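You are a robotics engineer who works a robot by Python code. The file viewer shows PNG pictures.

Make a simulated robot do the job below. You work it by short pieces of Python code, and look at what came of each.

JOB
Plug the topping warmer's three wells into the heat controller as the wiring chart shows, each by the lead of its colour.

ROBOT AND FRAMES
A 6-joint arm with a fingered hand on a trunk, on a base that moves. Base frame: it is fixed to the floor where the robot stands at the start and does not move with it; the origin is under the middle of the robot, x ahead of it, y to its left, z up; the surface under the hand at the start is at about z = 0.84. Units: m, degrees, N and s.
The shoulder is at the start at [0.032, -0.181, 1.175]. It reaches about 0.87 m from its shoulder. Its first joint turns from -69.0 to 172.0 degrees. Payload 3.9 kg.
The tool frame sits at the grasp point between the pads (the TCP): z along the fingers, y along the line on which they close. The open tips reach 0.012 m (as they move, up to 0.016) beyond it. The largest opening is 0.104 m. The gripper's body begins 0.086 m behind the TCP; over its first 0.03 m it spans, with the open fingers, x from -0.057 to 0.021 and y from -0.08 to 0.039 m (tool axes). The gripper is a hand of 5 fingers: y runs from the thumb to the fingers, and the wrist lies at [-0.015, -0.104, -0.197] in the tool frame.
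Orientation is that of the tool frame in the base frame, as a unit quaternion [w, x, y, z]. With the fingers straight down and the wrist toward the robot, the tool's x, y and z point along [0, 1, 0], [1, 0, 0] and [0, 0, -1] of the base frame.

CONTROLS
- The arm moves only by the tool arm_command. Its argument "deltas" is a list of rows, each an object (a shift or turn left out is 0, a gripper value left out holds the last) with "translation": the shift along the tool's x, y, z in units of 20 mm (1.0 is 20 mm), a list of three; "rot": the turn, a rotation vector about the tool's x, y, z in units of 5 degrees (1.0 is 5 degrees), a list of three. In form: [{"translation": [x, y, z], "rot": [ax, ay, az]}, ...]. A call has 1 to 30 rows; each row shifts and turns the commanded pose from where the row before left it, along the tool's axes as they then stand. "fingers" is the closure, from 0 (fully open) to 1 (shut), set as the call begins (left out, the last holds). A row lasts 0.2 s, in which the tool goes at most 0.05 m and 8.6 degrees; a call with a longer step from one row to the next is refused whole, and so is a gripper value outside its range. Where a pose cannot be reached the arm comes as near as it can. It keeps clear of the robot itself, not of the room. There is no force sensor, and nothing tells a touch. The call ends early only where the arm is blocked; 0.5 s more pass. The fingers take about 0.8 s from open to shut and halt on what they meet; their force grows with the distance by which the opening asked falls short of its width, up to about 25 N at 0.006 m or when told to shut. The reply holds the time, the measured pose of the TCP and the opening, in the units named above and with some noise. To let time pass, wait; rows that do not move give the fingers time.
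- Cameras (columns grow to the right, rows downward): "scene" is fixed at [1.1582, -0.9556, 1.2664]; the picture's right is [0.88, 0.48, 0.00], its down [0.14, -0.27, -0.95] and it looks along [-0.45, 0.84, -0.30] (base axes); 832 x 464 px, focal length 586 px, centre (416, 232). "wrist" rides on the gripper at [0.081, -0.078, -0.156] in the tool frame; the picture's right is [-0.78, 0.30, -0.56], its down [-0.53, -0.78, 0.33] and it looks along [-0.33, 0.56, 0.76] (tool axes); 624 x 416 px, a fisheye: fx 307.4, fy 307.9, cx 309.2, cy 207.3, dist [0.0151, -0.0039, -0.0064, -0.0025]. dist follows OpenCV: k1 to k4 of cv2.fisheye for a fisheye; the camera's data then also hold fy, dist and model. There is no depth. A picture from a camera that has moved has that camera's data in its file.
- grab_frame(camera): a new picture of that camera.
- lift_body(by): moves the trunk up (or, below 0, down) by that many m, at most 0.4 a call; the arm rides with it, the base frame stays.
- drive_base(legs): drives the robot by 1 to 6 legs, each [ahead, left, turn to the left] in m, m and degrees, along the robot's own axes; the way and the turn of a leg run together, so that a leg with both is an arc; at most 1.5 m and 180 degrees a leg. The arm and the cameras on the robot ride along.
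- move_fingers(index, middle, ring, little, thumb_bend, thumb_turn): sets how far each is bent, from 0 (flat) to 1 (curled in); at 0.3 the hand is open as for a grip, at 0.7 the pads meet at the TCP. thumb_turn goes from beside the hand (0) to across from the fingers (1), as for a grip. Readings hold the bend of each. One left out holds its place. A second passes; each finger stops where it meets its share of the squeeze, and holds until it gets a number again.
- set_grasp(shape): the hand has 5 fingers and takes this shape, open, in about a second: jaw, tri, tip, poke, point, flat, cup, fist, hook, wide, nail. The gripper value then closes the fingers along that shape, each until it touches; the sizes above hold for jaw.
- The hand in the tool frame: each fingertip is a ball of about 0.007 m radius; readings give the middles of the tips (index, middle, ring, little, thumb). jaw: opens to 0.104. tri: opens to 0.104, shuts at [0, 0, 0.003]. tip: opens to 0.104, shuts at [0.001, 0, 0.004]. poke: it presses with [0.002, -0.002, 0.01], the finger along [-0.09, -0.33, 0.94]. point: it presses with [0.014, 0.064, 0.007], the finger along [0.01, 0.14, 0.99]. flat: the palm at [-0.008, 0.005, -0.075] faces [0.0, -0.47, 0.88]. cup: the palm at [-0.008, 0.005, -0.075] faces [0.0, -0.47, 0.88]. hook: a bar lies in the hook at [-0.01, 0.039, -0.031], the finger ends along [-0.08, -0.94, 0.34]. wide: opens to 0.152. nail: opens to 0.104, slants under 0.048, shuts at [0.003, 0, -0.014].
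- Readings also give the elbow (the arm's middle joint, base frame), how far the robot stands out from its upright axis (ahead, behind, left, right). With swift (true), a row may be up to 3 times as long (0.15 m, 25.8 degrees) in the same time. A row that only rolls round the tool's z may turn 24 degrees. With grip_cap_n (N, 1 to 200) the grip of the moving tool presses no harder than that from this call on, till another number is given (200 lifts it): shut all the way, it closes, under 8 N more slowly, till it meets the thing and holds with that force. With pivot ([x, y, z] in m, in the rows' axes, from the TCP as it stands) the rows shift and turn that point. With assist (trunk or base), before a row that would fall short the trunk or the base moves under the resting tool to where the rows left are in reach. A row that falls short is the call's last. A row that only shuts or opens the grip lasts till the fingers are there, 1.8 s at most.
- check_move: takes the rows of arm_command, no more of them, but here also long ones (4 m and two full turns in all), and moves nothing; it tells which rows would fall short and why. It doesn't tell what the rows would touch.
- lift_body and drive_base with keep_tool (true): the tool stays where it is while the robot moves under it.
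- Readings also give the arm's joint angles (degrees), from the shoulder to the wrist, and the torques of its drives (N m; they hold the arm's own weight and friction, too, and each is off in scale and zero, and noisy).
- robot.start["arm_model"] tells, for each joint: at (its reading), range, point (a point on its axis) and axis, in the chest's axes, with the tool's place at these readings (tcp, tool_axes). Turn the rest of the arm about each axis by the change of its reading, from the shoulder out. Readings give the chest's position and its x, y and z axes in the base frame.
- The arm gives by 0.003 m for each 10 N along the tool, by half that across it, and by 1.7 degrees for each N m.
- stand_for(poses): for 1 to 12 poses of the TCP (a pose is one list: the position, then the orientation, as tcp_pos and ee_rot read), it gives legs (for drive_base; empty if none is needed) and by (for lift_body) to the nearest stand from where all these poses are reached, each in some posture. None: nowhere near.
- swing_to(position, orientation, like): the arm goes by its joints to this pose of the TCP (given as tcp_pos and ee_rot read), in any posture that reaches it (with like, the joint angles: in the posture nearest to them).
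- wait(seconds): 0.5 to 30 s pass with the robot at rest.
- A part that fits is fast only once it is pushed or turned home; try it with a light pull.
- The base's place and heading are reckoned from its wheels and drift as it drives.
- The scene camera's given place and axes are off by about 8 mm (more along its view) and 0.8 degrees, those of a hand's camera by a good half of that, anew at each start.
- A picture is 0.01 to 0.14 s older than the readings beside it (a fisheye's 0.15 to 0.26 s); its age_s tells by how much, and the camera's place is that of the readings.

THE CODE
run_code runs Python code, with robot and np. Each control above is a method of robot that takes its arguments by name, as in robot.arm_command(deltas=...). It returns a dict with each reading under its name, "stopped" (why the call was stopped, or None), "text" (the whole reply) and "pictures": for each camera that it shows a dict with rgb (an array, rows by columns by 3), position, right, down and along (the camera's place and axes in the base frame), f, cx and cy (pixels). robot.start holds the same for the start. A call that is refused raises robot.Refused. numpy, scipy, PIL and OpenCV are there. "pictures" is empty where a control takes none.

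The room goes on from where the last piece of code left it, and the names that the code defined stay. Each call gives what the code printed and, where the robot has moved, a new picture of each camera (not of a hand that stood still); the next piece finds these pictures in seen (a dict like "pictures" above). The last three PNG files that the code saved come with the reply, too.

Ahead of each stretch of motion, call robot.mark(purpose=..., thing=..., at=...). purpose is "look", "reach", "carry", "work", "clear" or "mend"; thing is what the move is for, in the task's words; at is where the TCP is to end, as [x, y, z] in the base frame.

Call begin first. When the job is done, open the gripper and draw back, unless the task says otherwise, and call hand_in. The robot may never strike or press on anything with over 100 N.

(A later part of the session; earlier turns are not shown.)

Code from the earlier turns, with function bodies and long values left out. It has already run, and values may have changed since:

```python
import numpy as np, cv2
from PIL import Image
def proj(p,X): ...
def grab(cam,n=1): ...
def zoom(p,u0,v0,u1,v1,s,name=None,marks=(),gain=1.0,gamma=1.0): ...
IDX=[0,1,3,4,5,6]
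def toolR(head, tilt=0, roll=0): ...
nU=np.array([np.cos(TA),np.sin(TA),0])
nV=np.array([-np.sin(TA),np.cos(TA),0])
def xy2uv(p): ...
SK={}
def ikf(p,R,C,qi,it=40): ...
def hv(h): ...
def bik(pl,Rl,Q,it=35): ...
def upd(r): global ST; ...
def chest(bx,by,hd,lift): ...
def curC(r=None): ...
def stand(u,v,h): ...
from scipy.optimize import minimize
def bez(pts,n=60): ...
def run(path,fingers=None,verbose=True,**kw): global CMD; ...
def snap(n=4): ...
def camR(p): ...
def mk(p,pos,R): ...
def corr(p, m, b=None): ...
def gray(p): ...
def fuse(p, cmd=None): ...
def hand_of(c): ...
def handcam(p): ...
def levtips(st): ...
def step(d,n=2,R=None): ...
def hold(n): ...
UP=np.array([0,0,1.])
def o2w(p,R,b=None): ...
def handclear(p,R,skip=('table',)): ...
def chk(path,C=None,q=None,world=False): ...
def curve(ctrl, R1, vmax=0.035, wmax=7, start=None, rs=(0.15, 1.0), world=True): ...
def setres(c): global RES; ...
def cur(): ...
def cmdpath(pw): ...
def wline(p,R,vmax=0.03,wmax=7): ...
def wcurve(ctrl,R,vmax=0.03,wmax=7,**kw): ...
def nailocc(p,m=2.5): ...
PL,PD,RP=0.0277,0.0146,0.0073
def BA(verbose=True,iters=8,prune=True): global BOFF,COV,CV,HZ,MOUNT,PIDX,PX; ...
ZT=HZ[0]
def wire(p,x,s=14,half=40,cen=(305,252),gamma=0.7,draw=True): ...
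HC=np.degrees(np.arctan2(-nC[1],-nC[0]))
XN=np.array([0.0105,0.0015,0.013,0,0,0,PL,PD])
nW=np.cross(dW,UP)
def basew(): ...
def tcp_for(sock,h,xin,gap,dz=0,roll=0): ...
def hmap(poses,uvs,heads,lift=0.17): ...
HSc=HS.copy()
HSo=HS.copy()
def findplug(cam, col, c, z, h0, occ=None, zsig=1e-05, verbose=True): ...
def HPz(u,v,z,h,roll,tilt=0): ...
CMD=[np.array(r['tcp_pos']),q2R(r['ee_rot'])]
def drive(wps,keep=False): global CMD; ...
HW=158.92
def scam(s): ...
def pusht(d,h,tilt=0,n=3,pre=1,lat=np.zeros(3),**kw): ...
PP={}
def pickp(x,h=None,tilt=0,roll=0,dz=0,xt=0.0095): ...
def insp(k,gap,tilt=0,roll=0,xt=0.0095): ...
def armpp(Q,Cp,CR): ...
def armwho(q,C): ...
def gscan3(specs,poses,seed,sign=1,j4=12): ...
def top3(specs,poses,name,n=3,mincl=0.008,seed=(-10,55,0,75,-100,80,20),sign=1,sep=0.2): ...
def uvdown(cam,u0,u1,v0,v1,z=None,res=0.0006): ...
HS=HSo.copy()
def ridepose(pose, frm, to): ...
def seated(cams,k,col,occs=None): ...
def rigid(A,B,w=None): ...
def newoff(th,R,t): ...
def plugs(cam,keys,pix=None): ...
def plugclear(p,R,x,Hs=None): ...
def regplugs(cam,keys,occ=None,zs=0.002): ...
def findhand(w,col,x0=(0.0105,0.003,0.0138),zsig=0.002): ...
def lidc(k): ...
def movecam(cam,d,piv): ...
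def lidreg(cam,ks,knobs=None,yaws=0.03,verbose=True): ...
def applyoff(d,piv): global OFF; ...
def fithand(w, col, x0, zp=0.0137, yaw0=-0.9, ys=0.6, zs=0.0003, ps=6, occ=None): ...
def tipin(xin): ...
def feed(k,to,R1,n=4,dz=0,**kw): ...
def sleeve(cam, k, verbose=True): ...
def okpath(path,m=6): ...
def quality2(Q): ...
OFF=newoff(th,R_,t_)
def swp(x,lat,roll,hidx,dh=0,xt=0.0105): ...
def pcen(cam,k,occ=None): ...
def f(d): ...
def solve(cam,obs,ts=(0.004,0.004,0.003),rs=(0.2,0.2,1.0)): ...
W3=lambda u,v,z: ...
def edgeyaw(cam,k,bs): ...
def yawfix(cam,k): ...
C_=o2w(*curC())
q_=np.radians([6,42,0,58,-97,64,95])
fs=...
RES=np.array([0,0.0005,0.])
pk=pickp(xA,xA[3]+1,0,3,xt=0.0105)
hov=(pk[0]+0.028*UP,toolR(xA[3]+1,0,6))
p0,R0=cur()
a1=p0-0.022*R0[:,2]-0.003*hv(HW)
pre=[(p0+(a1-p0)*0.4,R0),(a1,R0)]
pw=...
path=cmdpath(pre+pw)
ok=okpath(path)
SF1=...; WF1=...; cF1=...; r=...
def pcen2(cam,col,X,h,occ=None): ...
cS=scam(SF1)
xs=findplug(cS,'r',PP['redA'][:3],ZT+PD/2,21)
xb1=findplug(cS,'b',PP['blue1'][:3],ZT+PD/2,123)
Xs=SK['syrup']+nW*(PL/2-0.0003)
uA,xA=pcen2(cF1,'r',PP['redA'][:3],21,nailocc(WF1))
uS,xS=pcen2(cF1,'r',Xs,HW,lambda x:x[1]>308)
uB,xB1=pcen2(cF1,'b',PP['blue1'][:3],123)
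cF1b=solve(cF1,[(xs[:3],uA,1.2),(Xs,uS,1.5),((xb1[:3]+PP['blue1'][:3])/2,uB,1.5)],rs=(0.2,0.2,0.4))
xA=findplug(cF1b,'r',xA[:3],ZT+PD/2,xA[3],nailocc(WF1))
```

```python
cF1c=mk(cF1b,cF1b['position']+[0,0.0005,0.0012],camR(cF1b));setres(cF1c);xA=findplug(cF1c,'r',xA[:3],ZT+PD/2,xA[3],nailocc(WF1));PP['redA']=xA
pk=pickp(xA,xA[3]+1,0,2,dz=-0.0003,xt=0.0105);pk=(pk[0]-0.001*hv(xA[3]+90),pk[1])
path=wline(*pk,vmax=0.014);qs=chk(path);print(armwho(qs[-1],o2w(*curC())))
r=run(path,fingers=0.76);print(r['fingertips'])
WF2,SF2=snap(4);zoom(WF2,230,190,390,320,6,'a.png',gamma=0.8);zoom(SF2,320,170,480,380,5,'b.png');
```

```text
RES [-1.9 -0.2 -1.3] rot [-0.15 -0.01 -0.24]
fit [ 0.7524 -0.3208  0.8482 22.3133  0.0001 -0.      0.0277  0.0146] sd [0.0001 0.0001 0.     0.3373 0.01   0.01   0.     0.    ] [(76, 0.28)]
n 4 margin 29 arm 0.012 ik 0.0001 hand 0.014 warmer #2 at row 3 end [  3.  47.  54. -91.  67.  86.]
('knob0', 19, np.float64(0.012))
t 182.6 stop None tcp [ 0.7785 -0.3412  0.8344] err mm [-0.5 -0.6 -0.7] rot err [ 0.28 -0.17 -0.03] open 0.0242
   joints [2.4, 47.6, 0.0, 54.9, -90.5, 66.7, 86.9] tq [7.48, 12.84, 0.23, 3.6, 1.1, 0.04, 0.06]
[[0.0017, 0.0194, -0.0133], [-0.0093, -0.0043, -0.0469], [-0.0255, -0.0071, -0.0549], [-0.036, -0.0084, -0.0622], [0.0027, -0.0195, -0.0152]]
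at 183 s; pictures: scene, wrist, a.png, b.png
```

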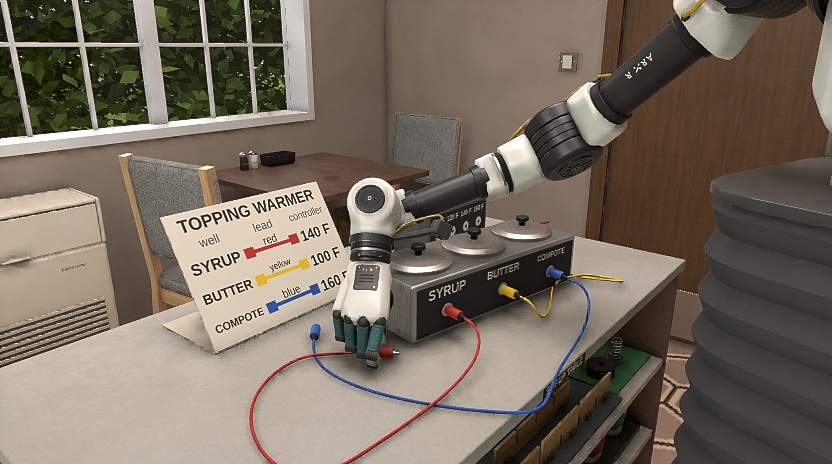

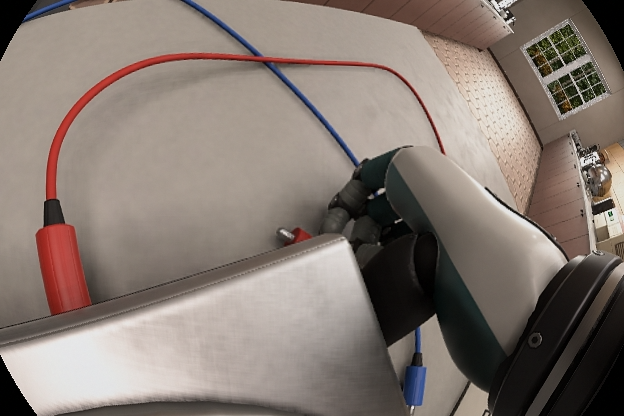

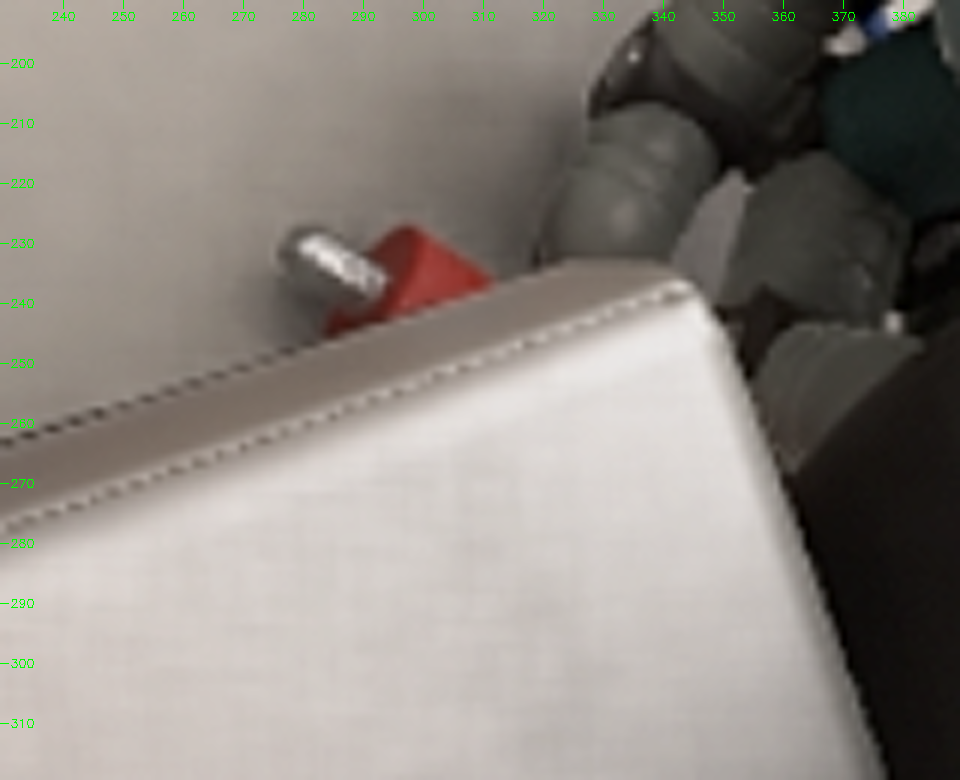

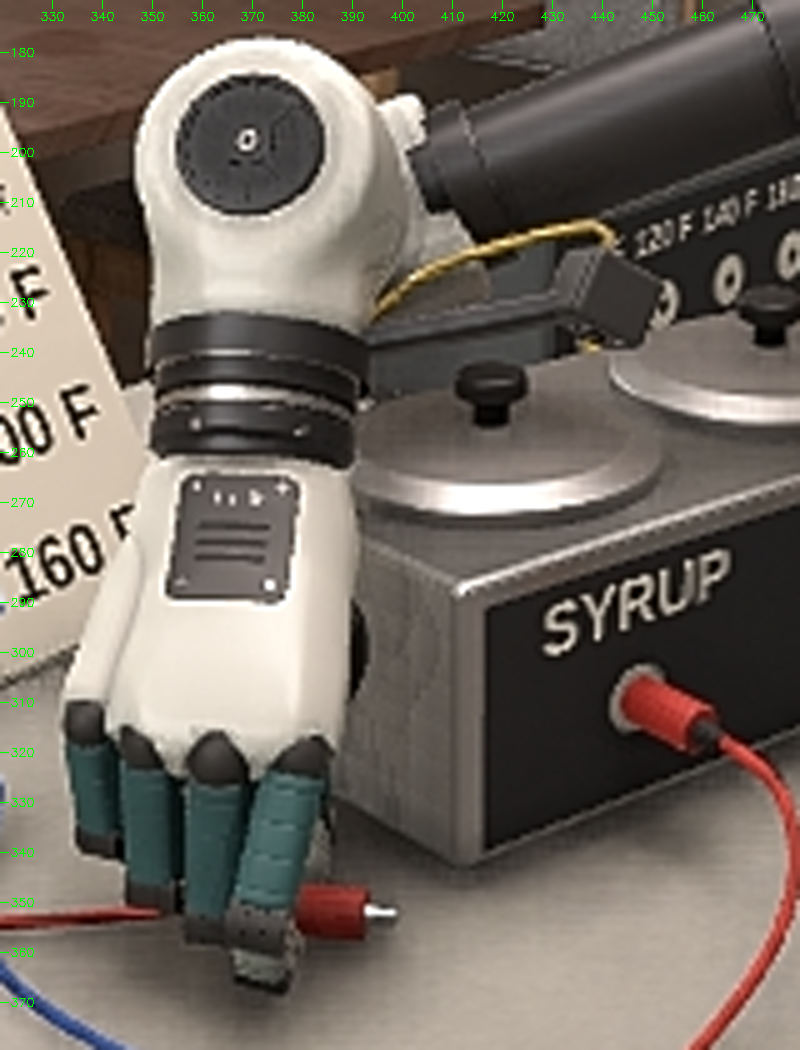

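```python
def pintip(w):
    G=gray(w).astype(float);sub=G[222:245,272:297];m=np.clip(sub-np.percentile(sub,93),0,None);yy,xx=np.mgrid[222:245,272:297];return np.array([(m*xx).sum(),(m*yy).sum()])/m.sum()
TQ0=np.array(ST['joint torques']);r=run(step([0,0,-0.002],1),fingers=0.76);WF3,SF3=snap(4);print(pintip(WF2),pintip(WF3),np.array(ST['joint torques'])-TQ0,r['fingertips'][0],r['fingertips'][4])
Image.fromarray(np.hstack([zoom(SF2,355,340,405,380,14),zoom(SF3,355,340,405,380,14)])).save('a.png')
```

```text
t 183.0 stop None tcp [ 0.7784 -0.341   0.8339] err mm [-0.6 -0.4  0.8] rot err [ 0.27 -0.17 -0.17] open 0.0246
   joints [2.4, 47.6, 0.0, 54.6, -90.4, 66.7, 86.7] tq [6.42, 13.06, 1.06, 2.92, 0.68, 0.02, -0.02]
[284.5282 232.4783] [285.0781 233.0634] [-1.06  0.22  0.83 -0.68 -0.42 -0.02 -0.08] [0.0016, 0.0197, -0.0137] [0.0027, -0.0195, -0.0152]
at 183 s; pictures: scene, wrist, a.png
```

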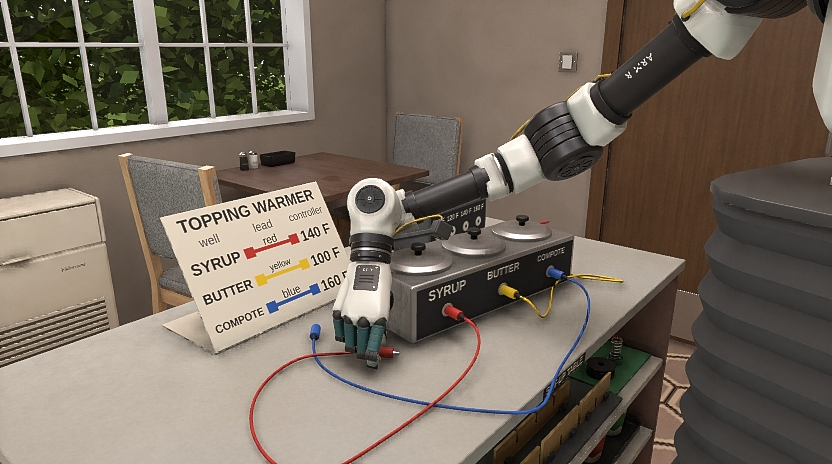

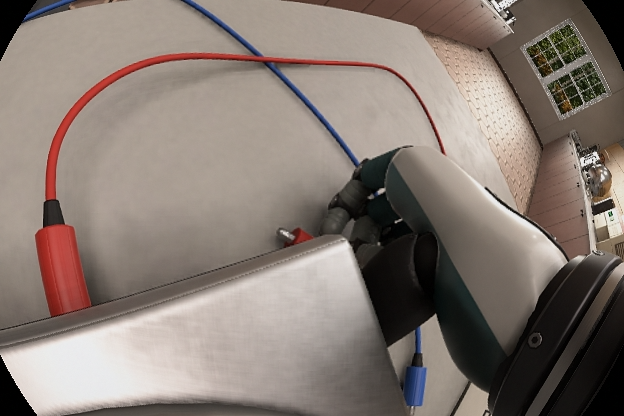

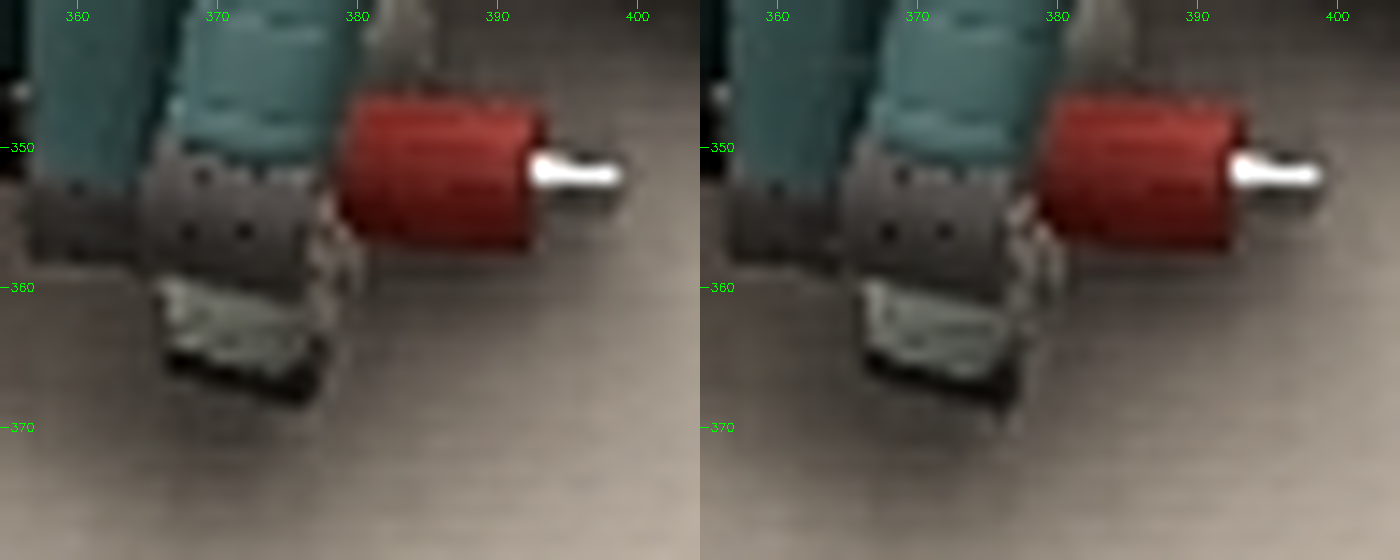

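```python
r=run(hold(1),fingers=1,grip_cap_n=5);print(r['fingertips'],r['opening'],r['bend'])
WF4,SF4=snap(4);zoom(WF4,250,200,370,290,7,'a.png',gamma=0.8);HS[:11]=HSc[:11]
S14=(0.918,0.38,-127)
Hc=HPz(0.50,0.33,0.965,110,25)
h0=ridepose(Hc,basew(),S14);print(basew(),xy2uv(h0[0]))
for H_ in(HPz(0.50,0.33,0.965,110,25),HPz(0.50,0.27,0.965,110,20),HPz(0.48,0.27,0.975,100,20),HPz(0.50,0.22,0.975,100,20)):
    hmap([H_],[S14[:2]],np.arange(-112,-143,-3));print(xy2uv(ridepose(H_,basew(),S14)[0]))
```

```text
t 184.1 stop None tcp [ 0.7792 -0.3408  0.8326] err mm [ 0.2 -0.2 -0.5] rot err [ 0.27 -0.17 -0.17] open 0.0129
   joints [2.4, 47.6, 0.0, 54.5, -90.4, 66.7, 86.6] tq [6.42, 12.8, 0.5, 2.78, 0.72, -0.05, 0.05]
[[0.0026, 0.0122, -0.0136], [-0.008, -0.0037, -0.0487], [-0.0257, -0.0072, -0.0571], [-0.0358, -0.0075, -0.0642], [0.0021, -0.0154, -0.016]] 0.0129 [0.74, 0.94, 0.96, 0.98, 0.5, 1.0]
[   0.9191    0.0503 -118.5001] [ 0.513 -0.061]
           -112 -115 -118 -121 -124 -127 -130 -133 -136 -139 -142
 0.92  0.38    .    .    .    .    .    .   17   13    5    .    . [ -17.   69.  116. -107.   91.   54.]
[ 0.513 -0.061]
           -112 -115 -118 -121 -124 -127 -130 -133 -136 -139 -142
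 0.92  0.38    .    .    .   16   12    4    .    .    .    .    . [ -17.   70.  110. -100.   90.   57.]
[ 0.5219 -0.1203]
           -112 -115 -118 -121 -124 -127 -130 -133 -136 -139 -142
 0.92  0.38    .    .    .    9   18    8    1    .    .    .    . [  -9.   64.  106. -102.   97.   61.]
[ 0.5021 -0.1233]
           -112 -115 -118 -121 -124 -127 -130 -133 -136 -139 -142
 0.92  0.38    .   12   18    9    2    .    .    .    .    .    . [  -8.   63.  106. -103.   97.   67.]
[ 0.5293 -0.1698]
at 184 s; pictures: scene, wrist, a.png
```

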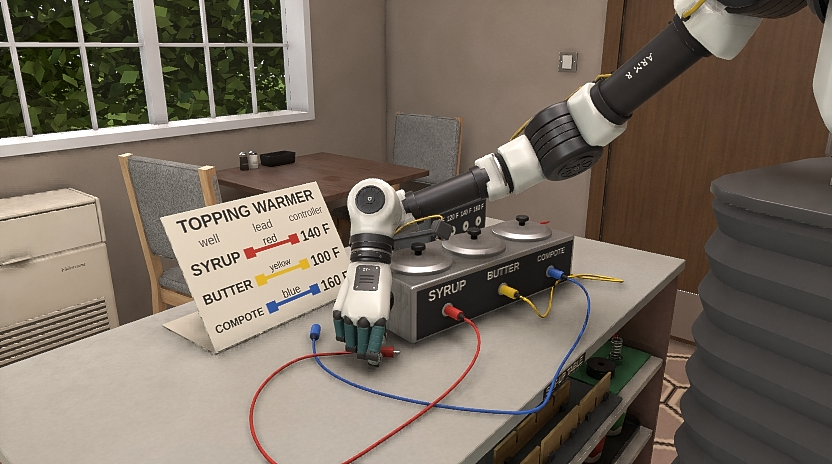

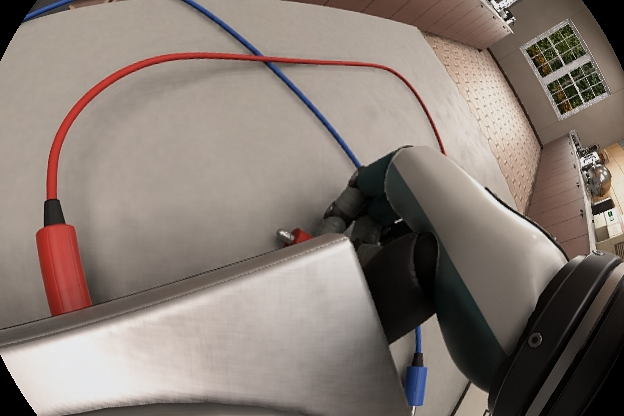

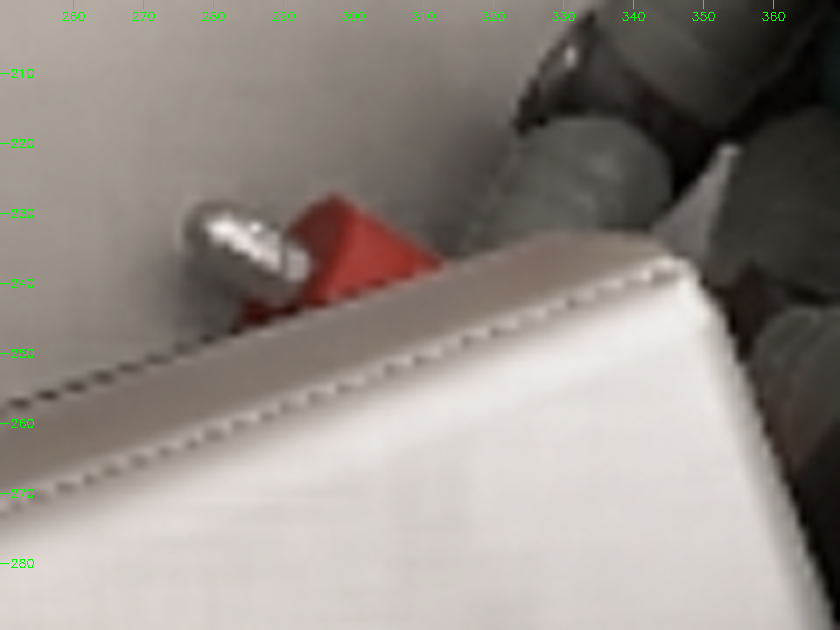

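```python
RC=27
way=[insp('140',-0.018,2,RC),insp('140',0.03,0,RC),HPz(0.33,0.36,0.90,162,RC),HPz(0.43,0.38,0.92,138,24),HPz(0.505,0.31,0.96,110,20)]
fs=[(u,v,h,0.17) for u in(0.915,0.93) for v in np.arange(0.3,0.6,0.02) for h in range(-145,-105,1)]
top3(fs,way,'140 route',n=4,sep=0.04)
way2=[insp('160',-0.018,2,RC),insp('160',0.03,0,RC),HPz(0.33,0.40,0.90,162,RC),HPz(0.43,0.41,0.92,138,24),HPz(0.52,0.33,0.96,110,20)]
top3(fs,way2,'160 route',n=3,sep=0.04)
```

```text
140 route hand -0.004 ctrl 10
   u0.915 v0.52 h-114 l0.17 [12. 30. 26. 10. 10.] ctrl 27 0.118 [  31.   53.   24. -145.   79.  -59.]
   u0.930 v0.46 h-121 l0.17 [ 9. 26. 29.  9.  9.] ctrl 27 0.118 [  37.   51.   21. -150.   78.  -65.]
   u0.930 v0.34 h-135 l0.17 [10. 20. 29. 10.  8.] ctrl 27 0.118 [  38.   47.   27. -154.   79.  -73.]
   u0.930 v0.40 h-128 l0.17 [13. 23. 31.  9.  8.] ctrl 27 0.118 [  36.   49.   26. -151.   79.  -68.]
160 route hand 0.003 ctrl 8
   u0.915 v0.58 h-111 l0.17 [12. 31. 23. 13.  7.] ctrl 27 0.118 [  28.   56.   24. -141.   78.  -59.]
   u0.915 v0.54 h-115 l0.17 [19. 31. 22.  8.  6.] ctrl 27 0.118 [  24.   56.   31. -139.   80.  -58.]
   u0.930 v0.30 h-143 l0.17 [ 7. 18. 29. 11.  6.] ctrl 27 0.118 [  42.   45.   23. -157.   76.  -81.]
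at 184 s; pictures: none, as the robot has not moved
```

```python
way=[insp('140',-0.018,2,RC),insp('140',0.03,0,RC),HPz(0.33,0.355,0.90,162,22),HPz(0.42,0.365,0.925,148,16),HPz(0.505,0.30,0.95,125,16)]
print([handclear(*w_) for w_ in way[1:]]);top3(fs,way,'140 route',n=4,sep=0.04)
way2=[insp('160',-0.018,2,RC),insp('160',0.03,0,RC),HPz(0.33,0.385,0.90,162,20),HPz(0.43,0.385,0.925,148,14),HPz(0.52,0.31,0.95,125,14)]
top3(fs,way2,'160 route',n=3,sep=0.04)
```

```text
[(np.float64(0.042075587255046766), 'ctrl', 10), (np.float64(0.028985492852410828), 'warmer', 2), (np.float64(0.056090534954744864), 'warmer', 2), (np.float64(0.04554353201716437), 'warmer', 1)]
140 route hand -0.004 ctrl 10
   u0.930 v0.48 h-114 l0.17 [12. 31. 22. 10. 10.] ctrl 27 0.118 [  26.   57.   24. -139.   77.  -62.]
   u0.930 v0.32 h-132 l0.17 [19. 30. 27.  9. 10.] ctrl 27 0.118 [  28.   52.   33. -145.   80.  -71.]
   u0.930 v0.40 h-123 l0.17 [20. 32. 24.  9.  9.] ctrl 27 0.118 [  25.   55.   32. -140.   79.  -65.]
   u0.915 v0.52 h-110 l0.17 [16. 31. 21. 14.  8.] ctrl 27 0.118 [  21.   58.   28. -135.   79.  -57.]
160 route hand 0.003 ctrl 8
   u0.915 v0.56 h-106 l0.17 [20. 27.  9.  7.  7.] ctrl 27 0.118 [   7.   63.   32. -120.   76.  -55.]
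   u0.930 v0.50 h-113 l0.17 [19. 29. 16.  9.  6.] ctrl 27 0.118 [  14.   61.   31. -127.   77.  -61.]
   u0.930 v0.34 h-131 l0.17 [22. 34. 24.  6.  5.] ctrl 27 0.118 [  21.   56.   34. -137.   78.  -72.]
at 184 s; pictures: none, as the robot has not moved
```

```python
S14=(0.922,0.44,-120.5)
Hc=HPz(0.505,0.29,0.96,120,21)
def route140(start,k='140',gap=0.06,xh=XN):
    pA,RA_=tcp_for(SK[k],HC,xh,gap,0.012,RC)
    return curve([W3(0.47,0.39,0.94),W3(0.37,0.365,0.905),pA],RA_,vmax=0.028,wmax=7,start=start,rs=(0.05,0.95))
pw=route140(Hc);Cf=chest(*stand(*S14),0.17);qh,_=ikf(*Hc,Cf,np.radians([-10,65,0,105,-105,90,50]));qs=chk(pw,Cf,qh,True);print(quality2(qs).round());print(np.degrees(qs[::2,IDX]).round())
print([np.r_[xy2uv(p),p[2]].round(2).tolist() for p,_ in pw[::2]])
RES=RES*0;h0=ridepose(Hc,basew(),S14);print(xy2uv(h0[0]))
p0,R0=cur();pre=[(p0+UP*z,R0) for z in(0.0,0.002,0.005,0.012)]
pw=curve([p0+0.09*UP-0.01*nV,W3(0.48,-0.19,0.98),h0[0]],h0[1],vmax=0.025,wmax=7.5,start=pre[-1],rs=(0.12,1))
path=cmdpath(pre+pw);ok=okpath(path);print(ok)
if ok:
    robot.mark(purpose='carry',thing='red lead to the 140 F socket',at=insp('140',-0.011,0,RC)[0].round(3).tolist())
    r=run(path,fingers=1,grip_cap_n=5);print(levtips(ST)[[0,4]])
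    WF5,SF5=snap(4);xa=fithand(WF5,'r',[0.0105,0.001,0.0142,-1,0],0.0142,-1,1.5,0.0003);Image.fromarray(wire(handcam(WF5),xa,9,60,cen=(310,258))).save('a.png')
```

```text
n 13 margin -12 arm 0.130 ik 0.0078 hand 0.017 warmer #2 at row 9 end [-78. 118.  65. -35.  38. -52.]
[ 11.  19.  17.   6.  13.  13.   3.  14.   7.   0.  -6. -10. -12.]
[[  -7.   58.  107. -111.  104.   46.]
 [ -22.   74.  106. -101.   85.   39.]
 [ -46.   99.  101.  -84.   56.   22.]
 [ -42.   92.   94.  -90.   60.    2.]
 [ -59.  106.   83.  -70.   43.  -22.]
 [ -72.  114.   71.  -47.   38.  -43.]
 [ -78.  118.   65.  -35.   38.  -52.]]
[[0.5, 0.3, 0.96], [0.47, 0.34, 0.95], [0.43, 0.36, 0.93], [0.39, 0.36, 0.91], [0.34, 0.35, 0.9], [0.29, 0.33, 0.89], [0.27, 0.32, 0.88]]
[ 0.5076 -0.1142]
n 22 margin 5 arm 0.010 ik 0.0001 hand 0.018 warmer #2 at row 0 end [  -5.   55.  107. -114.  107.   46.]
quality [39, 39, 39, 40, 40, 40, 39, 39, 38, 34, 30, 26, 22, 19, 16, 13, 10, 7, 5, 5, 7, 8] | every row is in reach
False
at 184 s; pictures: scene, wrist
```

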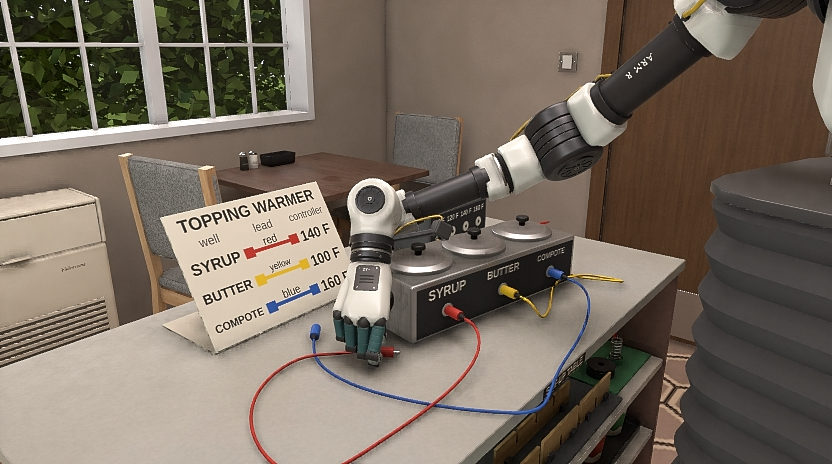

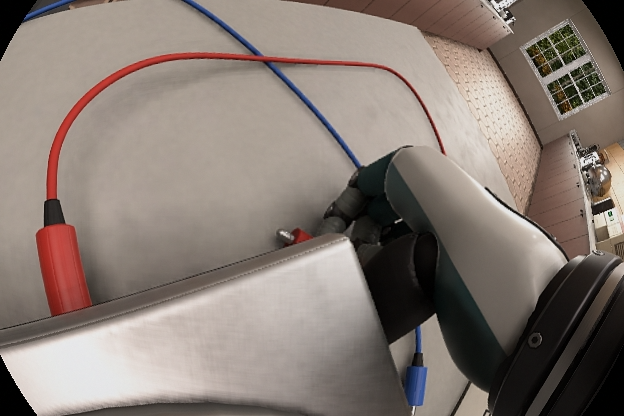

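```python
def bq(poses,C,seed=(-5,58,0,85,-115,88,10)):
    pl=np.array([C[1].T@(p-C[0]) for p,R in poses]);Rl=np.array([C[1].T@R for p,R in poses])
    Q,e=bik(pl,Rl,np.tile(np.radians(seed),(len(poses),1)),18);return np.where(e<3e-4,quality2(Q),-10-e*1000),Q
def mkroute(x,k,vc):
    S=(0.922,x[0],x[1]);Hc=HPz(0.505,x[2],0.96,x[3],x[4]);pA,RA_=tcp_for(SK[k],HC,XN,0.06,0.012,x[5])
    P=bez([Hc[0],W3(0.47,vc,0.94),W3(0.37,vc-0.015,0.905),pA],10);t=np.linspace(0,1,11)[1:]
    poses=[Hc]+[(p,toolR(x[3]+(HC-x[3])*s,0,x[4]+(x[5]-x[4])*s)) for p,s in zip(P,t*t*(3-2*t))]+[insp(k,-0.018,2,x[5])]
    return S,Hc,poses
def optroute(k,vc):
    def cst(x):
        S,Hc,poses=mkroute(x,k,vc);m,Q=bq(poses,chest(*stand(*S),0.17))
        return np.log(np.exp(-m/2).sum())*2+((x[2]-0.29)/0.03)**2+((x[3]-125)/15)**2+(max(0,x[4]-30)/6)**2+(max(0,x[5]-28)/4)**2
    s=minimize(cst,[0.46,-127,0.29,125,32,30],method='Nelder-Mead',options=dict(maxfev=500,initial_simplex=np.array([0.46,-127,0.29,125,32,30])+np.vstack([np.zeros(6),np.diag([0.04,3,0.02,10,4,3])])))
    S,Hc,poses=mkroute(s.x,k,vc);m,Q=bq(poses,chest(*stand(*S),0.17));print(s.x.round(3),m.round(),min(handclear(*p) for p in poses[:-1]));print(np.degrees(Q[::2,IDX]).round());return s.x
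x14=optroute('140',0.39);x16=optroute('160',0.41)
```

```text
[   0.443 -126.052    0.324  122.443   31.519   30.113] [15. 24. 21. 18. 17. 20. 25. 31. 30. 27. 27. 15.] (np.float64(0.024631419106337964), 'warmer', 2)
[[  -9.   56.  117. -120.  100.   44.]
 [ -20.   71.  114. -112.   83.   39.]
 [ -26.   78.  106. -107.   74.   21.]
 [ -20.   72.   95. -110.   78.   -4.]
 [  -6.   62.   80. -120.   85.  -29.]
 [  12.   53.   60. -134.   88.  -48.]]
[   0.485 -124.621    0.337  129.04    35.375   28.666] [16. 24. 23. 19. 18. 20. 25. 31. 30. 28. 27. 18.] (np.float64(0.05983804683958599), 'warmer', 2)
[[  -8.   54.  118. -124.   99.   39.]
 [ -19.   70.  114. -115.   82.   35.]
 [ -26.   77.  106. -108.   73.   18.]
 [ -19.   71.   94. -110.   78.   -6.]
 [  -7.   63.   79. -119.   85.  -29.]
 [   9.   55.   61. -131.   88.  -47.]]
at 184 s; pictures: none, as the robot has not moved
```

```python
S14=(0.922,0.44,-126);RC=30
Hc=HPz(0.505,0.325,0.96,122,32);h0=ridepose(Hc,basew(),S14);print(xy2uv(h0[0]))
p0,R0=cur();pre=[(p0+UP*z,R0) for z in(0.0,0.002,0.005,0.012)]
pw=curve([p0+0.10*UP-0.005*nV,W3(0.46,-0.13,0.98),h0[0]],h0[1],vmax=0.025,wmax=7.5,start=pre[-1],rs=(0.1,1))
path=cmdpath(pre+pw);ok=okpath(path);print(ok,[round(float(handclear(*o2w(*x))[0]),3) for x in path])
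if ok:
    robot.mark(purpose='carry',thing='red lead to the 140 F socket',at=insp('140',-0.011,0,RC)[0].round(3).tolist())
    r=run(path,fingers=1,grip_cap_n=5);print(levtips(ST)[[0,4]])
    WF5,SF5=snap(4);xa=fithand(WF5,'r',[0.0105,0.001,0.0142,-1,0],0.0142,-1,1.5,0.0003);Image.fromarray(wire(handcam(WF5),xa,9,60,cen=(310,258))).save('a.png')
```

```text
[ 0.5206 -0.1182]
n 23 margin 18 arm 0.010 ik 0.0001 hand 0.015 warmer #2 at row 7 end [ -11.   59.  118. -119.   97.   46.]
quality [39, 39, 39, 40, 40, 39, 38, 37, 36, 35, 34, 33, 32, 32, 30, 28, 27, 25, 24, 22, 20, 18, 18] | every row is in reach
True [0.018, 0.018, 0.018, 0.018, 0.018, 0.017, 0.015, 0.015, 0.019, 0.024, 0.027, 0.032, 0.037, 0.043, 0.049, 0.056, 0.063, 0.071, 0.08, 0.09, 0.101, 0.112, 0.117]
t 189.3 stop None tcp [ 0.9252 -0.3088  0.9597] err mm [-1.8  0.8 -0.3] rot err [ 0.22 -0.21 -0.13] open 0.0108
   joints [-11.6, 59.7, 0.0, 118.1, -118.5, 96.9, 46.7] tq [5.15, 10.78, 0.57, 2.95, 1.0, 0.18, 0.05]
[[ 0.0037 -0.0116  0.0143]
 [ 0.0019  0.0141  0.0152]]
inhand [ 0.0102  0.0008  0.014  -0.6332 -1.1401] rms 0.37
at 189 s; pictures: scene, wrist, a.png
```

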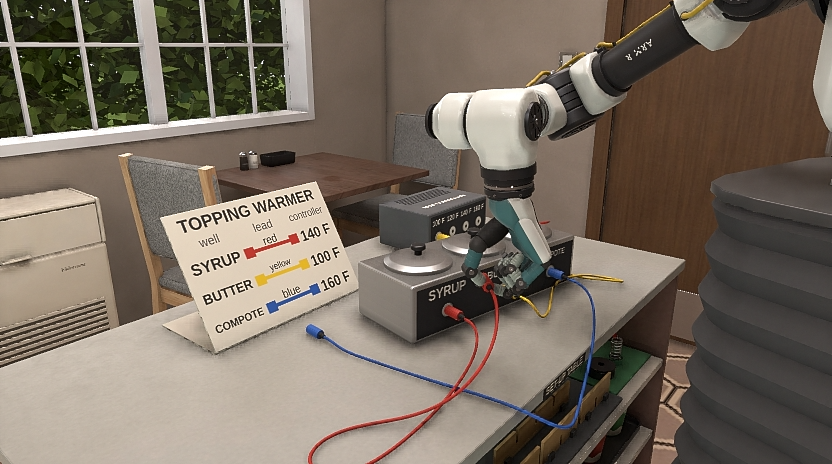

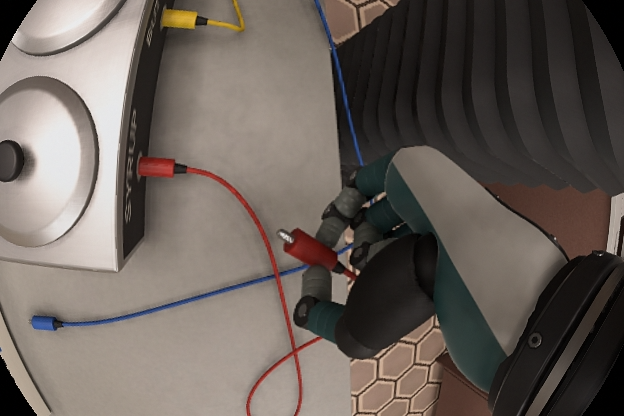

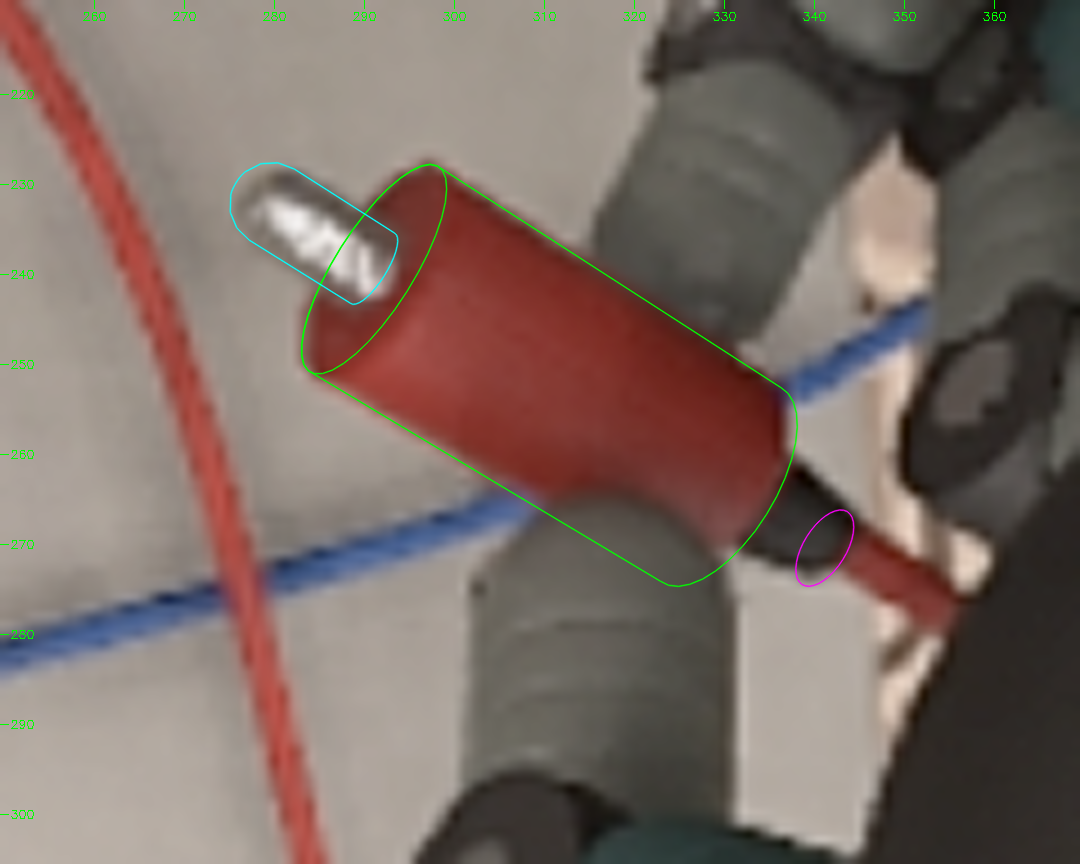

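```python
XH=xa.copy()
def mkroute2(x,k,z):
    S=(0.92,x[0],x[1]);Hc=HPz(x[6],x[2],z,x[3],x[4]);pA,RA_=tcp_for(SK[k],HC,XN,0.045,0.008,x[5])
    P=bez([Hc[0],W3(0.295,x[2]+0.02,z-0.03),pA-0.03*hv(HC)+0.03*UP,pA],8);t=np.linspace(0,1,9)[1:]
    return S,Hc,[Hc]+[(p,toolR(x[3]+(HC-x[3])*s,0,x[4]+(x[5]-x[4])*s)) for p,s in zip(P,t*t*(3-2*t))]+[insp(k,-0.018,2,x[5])]
def optroute2(k,z,v0=0.33):
    def cst(x):
        S,Hc,poses=mkroute2(x,k,z);m,Q=bq(poses,chest(*stand(*S),0.17),(5,55,0,60,-125,88,-20))
        return np.log(np.exp(-m/2).sum())*2+((x[2]-v0)/0.015)**2+((x[3]-135)/12)**2+(max(0,x[4]-32)/6)**2+(max(0,x[5]-28)/3)**2+((x[6]-0.32)/0.015)**2
    x0=np.array([0.42,-126,v0,135,32,29,0.32]);s=minimize(cst,x0,method='Nelder-Mead',options=dict(maxfev=500,initial_simplex=x0+np.vstack([np.zeros(7),np.diag([0.04,3,0.02,10,4,3,0.02])])))
    S,Hc,poses=mkroute2(s.x,k,z);m,Q=bq(poses,chest(*stand(*S),0.17),(5,55,0,60,-125,88,-20));print(s.x.round(3),m.round(),min(handclear(*p) for p in poses[:-1]));print(np.degrees(Q[::3,IDX]).round());return s.x
for z in(1.04,1.09): x14=optroute2('140',z);S14,Hc,poses=mkroute2(x14,'140',z);print(xy2uv(ridepose(Hc,basew(),S14)[0]))
```

```text
[   0.437 -125.639    0.322  132.847   30.865   30.421    0.317] [19. 19. 22. 22. 23. 24. 25. 27. 29. 19.] (np.float64(0.04677522689076974), 'warmer', 2)
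[[   1.   76.   87. -103.   96.    9.]
 [   0.   70.   80. -111.   93.  -10.]
 [   7.   58.   67. -126.   90.  -38.]
 [  32.   50.   31. -145.   79.  -65.]]
[ 0.3347 -0.1387]
[   0.452 -125.808    0.323  133.598   33.328   30.404    0.319] [15. 15. 19. 19. 20. 21. 23. 25. 27. 15.] (np.float64(0.04952827865998577), 'warmer', 2)
[[   6.   78.   90. -101.  100.   10.]
 [   4.   71.   82. -110.   96.   -8.]
 [  10.   57.   67. -128.   92.  -39.]
 [  36.   48.   27. -149.   79.  -65.]]
[ 0.3396 -0.154 ]
at 189 s; pictures: none, as the robot has not moved
```

```python
S14=(0.92,0.435,-126);RC=30
Hc=HPz(0.318,0.325,1.07,133,32);h0=ridepose(Hc,basew(),S14)
p0,R0=cur();path=wcurve([(p0+h0[0])/2+0.015*UP,h0[0]],h0[1],vmax=0.032,rs=(0,1))
if okpath(path):
    r=run(path,fingers=1,grip_cap_n=5)
    if 'short' not in r['text'] and not r['stopped']:
        SG0=grab('scene',2);Image.fromarray(SG0['rgb']).save('b.png')
        r=drive([S14])
        WG1,SG1=snap(6);zoom(SG1,280,100,680,440,3,'a.png');
```

```text
n 9 margin 19 arm 0.176 ik 0.0093 hand 0.091 warmer #7 at row 3 end [-10.  90.  90. -89.  85.  11.]
quality [19, 23, 16, 7, 4, 0, 3, 12, 1] | would fall short: row 5, 6, 7, 8 (row 5: the arm can't take that pose from this posture; short by 0.025 m and 2.0 degrees; the last pose is in reach w
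at 189 s; pictures: scene, wrist
```

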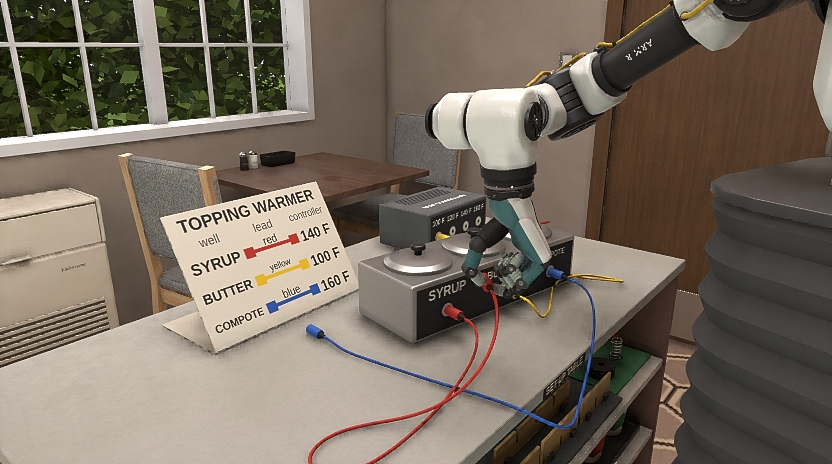

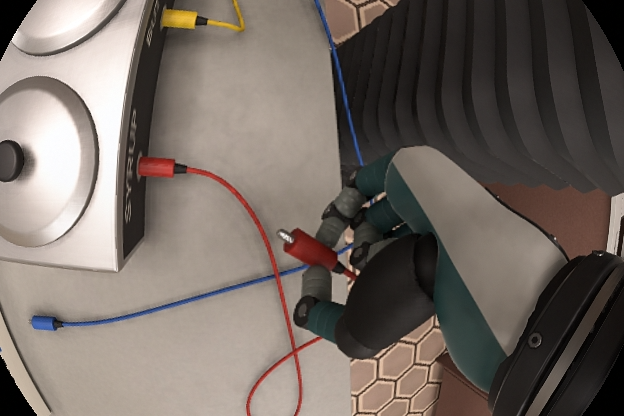

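```python
S14=(0.92,0.44,-128)
for vv,zz in((0.32,1.06),(0.305,1.06),(0.29,1.06)):
    Hc=HPz(0.318,vv,zz,133,32);h0=ridepose(Hc,basew(),S14);print(xy2uv(h0[0]))
    p0,R0=cur();path=wcurve([(p0+h0[0])/2+0.01*UP-0.01*nV,h0[0]],h0[1],vmax=0.032,rs=(0,1));okpath(path)
    pA,RA_=tcp_for(SK['140'],HC,XH,0.045,0.008,RC);pw=curve([W3(0.295,0.345,1.02),pA-0.03*hv(HC)+0.03*UP,pA],RA_,vmax=0.028,start=Hc,rs=(0,0.9))+[insp('140',-0.018,2,RC)]
    m,Q=bq(pw,chest(*stand(*S14),0.17),(5,55,0,60,-125,88,-20));print(m.round())
```

```text
[ 0.3451 -0.1675]
n 9 margin 10 arm 0.172 ik 0.0000 hand 0.089 warmer #7 at row 3 end [  11.   69.   88. -110.  105.    8.]
quality [18, 19, 19, 19, 18, 15, 13, 11, 10] | every row is in reach
[11. 13. 15. 17. 18. 20. 22. 24. 26. 25. 13.]
[ 0.3476 -0.1823]
n 9 margin 5 arm 0.171 ik 0.0000 hand 0.090 warmer #7 at row 3 end [  16.   64.   87. -116.  110.    7.]
quality [18, 18, 17, 16, 14, 11, 8, 6, 5] | every row is in reach
[ 7. 11. 14. 16. 18. 20. 22. 24. 26. 25. 13.]
[ 0.3501 -0.197 ]
n 9 margin 2 arm 0.170 ik 0.0000 hand 0.093 warmer #7 at row 3 end [  20.   60.   86. -121.  113.    5.]
quality [18, 17, 15, 13, 10, 7, 5, 3, 2] | every row is in reach
[ 4.  8. 12. 15. 17. 19. 22. 24. 26. 25. 13.]
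at 189 s; pictures: scene, wrist
```

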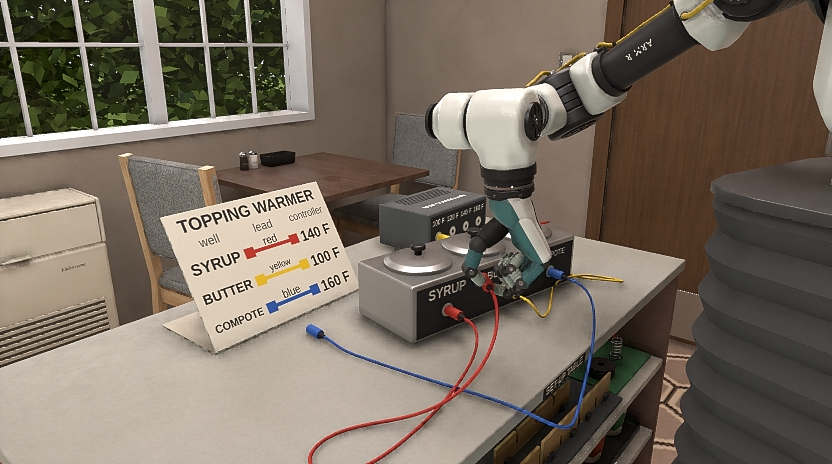

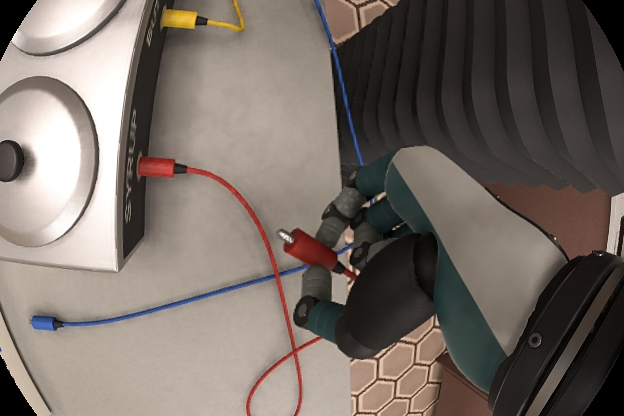

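```python
Hc=HPz(0.318,0.322,1.06,133,32);h0=ridepose(Hc,basew(),(0.92,0.44,-128));S14=(0.917,0.43,-126.5)
p0,R0=cur();path=wcurve([(p0+h0[0])/2+0.01*UP-0.01*nV,h0[0]],h0[1],vmax=0.032,rs=(0,1))
if okpath(path):
    r=run(path,fingers=1,grip_cap_n=5)
    if 'short' not in r['text'] and not r['stopped']:
        SG0=grab('scene',2);Image.fromarray(SG0['rgb']).save('b.png')
        r=drive([S14])
        WG1,SG1=snap(6);zoom(SG1,280,100,680,440,3,'a.png');
```

```text
n 9 margin 11 arm 0.172 ik 0.0000 hand 0.088 warmer #7 at row 3 end [  10.   70.   88. -110.  104.    8.]
quality [18, 19, 19, 19, 18, 16, 14, 12, 11] | every row is in reach
t 191.6 stop None tcp [ 0.7461 -0.3306  1.059 ] err mm [-0.1  0.4 -1. ] rot err [ 0.02 -0.01 -0.31] open 0.0106
   joints [8.9, 71.1, 0.0, 89.2, -108.5, 103.5, 8.8] tq [7.81, 14.59, 0.47, 1.4, 0.71, 0.11, 0.1]
[[-0.354, -0.138, -8.0]]
t 194.5 stopped None tcp [0.7892, 0.1361, 1.0608] q [-0.102, 0.348, 0.895, -0.26] open 0.0106
 joints [9.1, 71.0, 0.0, 89.4, -108.7, 103.8, 9.0] base [1.4037, 0.1832, -122.6] trunk [-0.452, 0.005]
base [   0.9212    0.4382 -125.8001] hand [0.3199 0.3029]
at 195 s; pictures: scene, wrist, b.png, a.png
```

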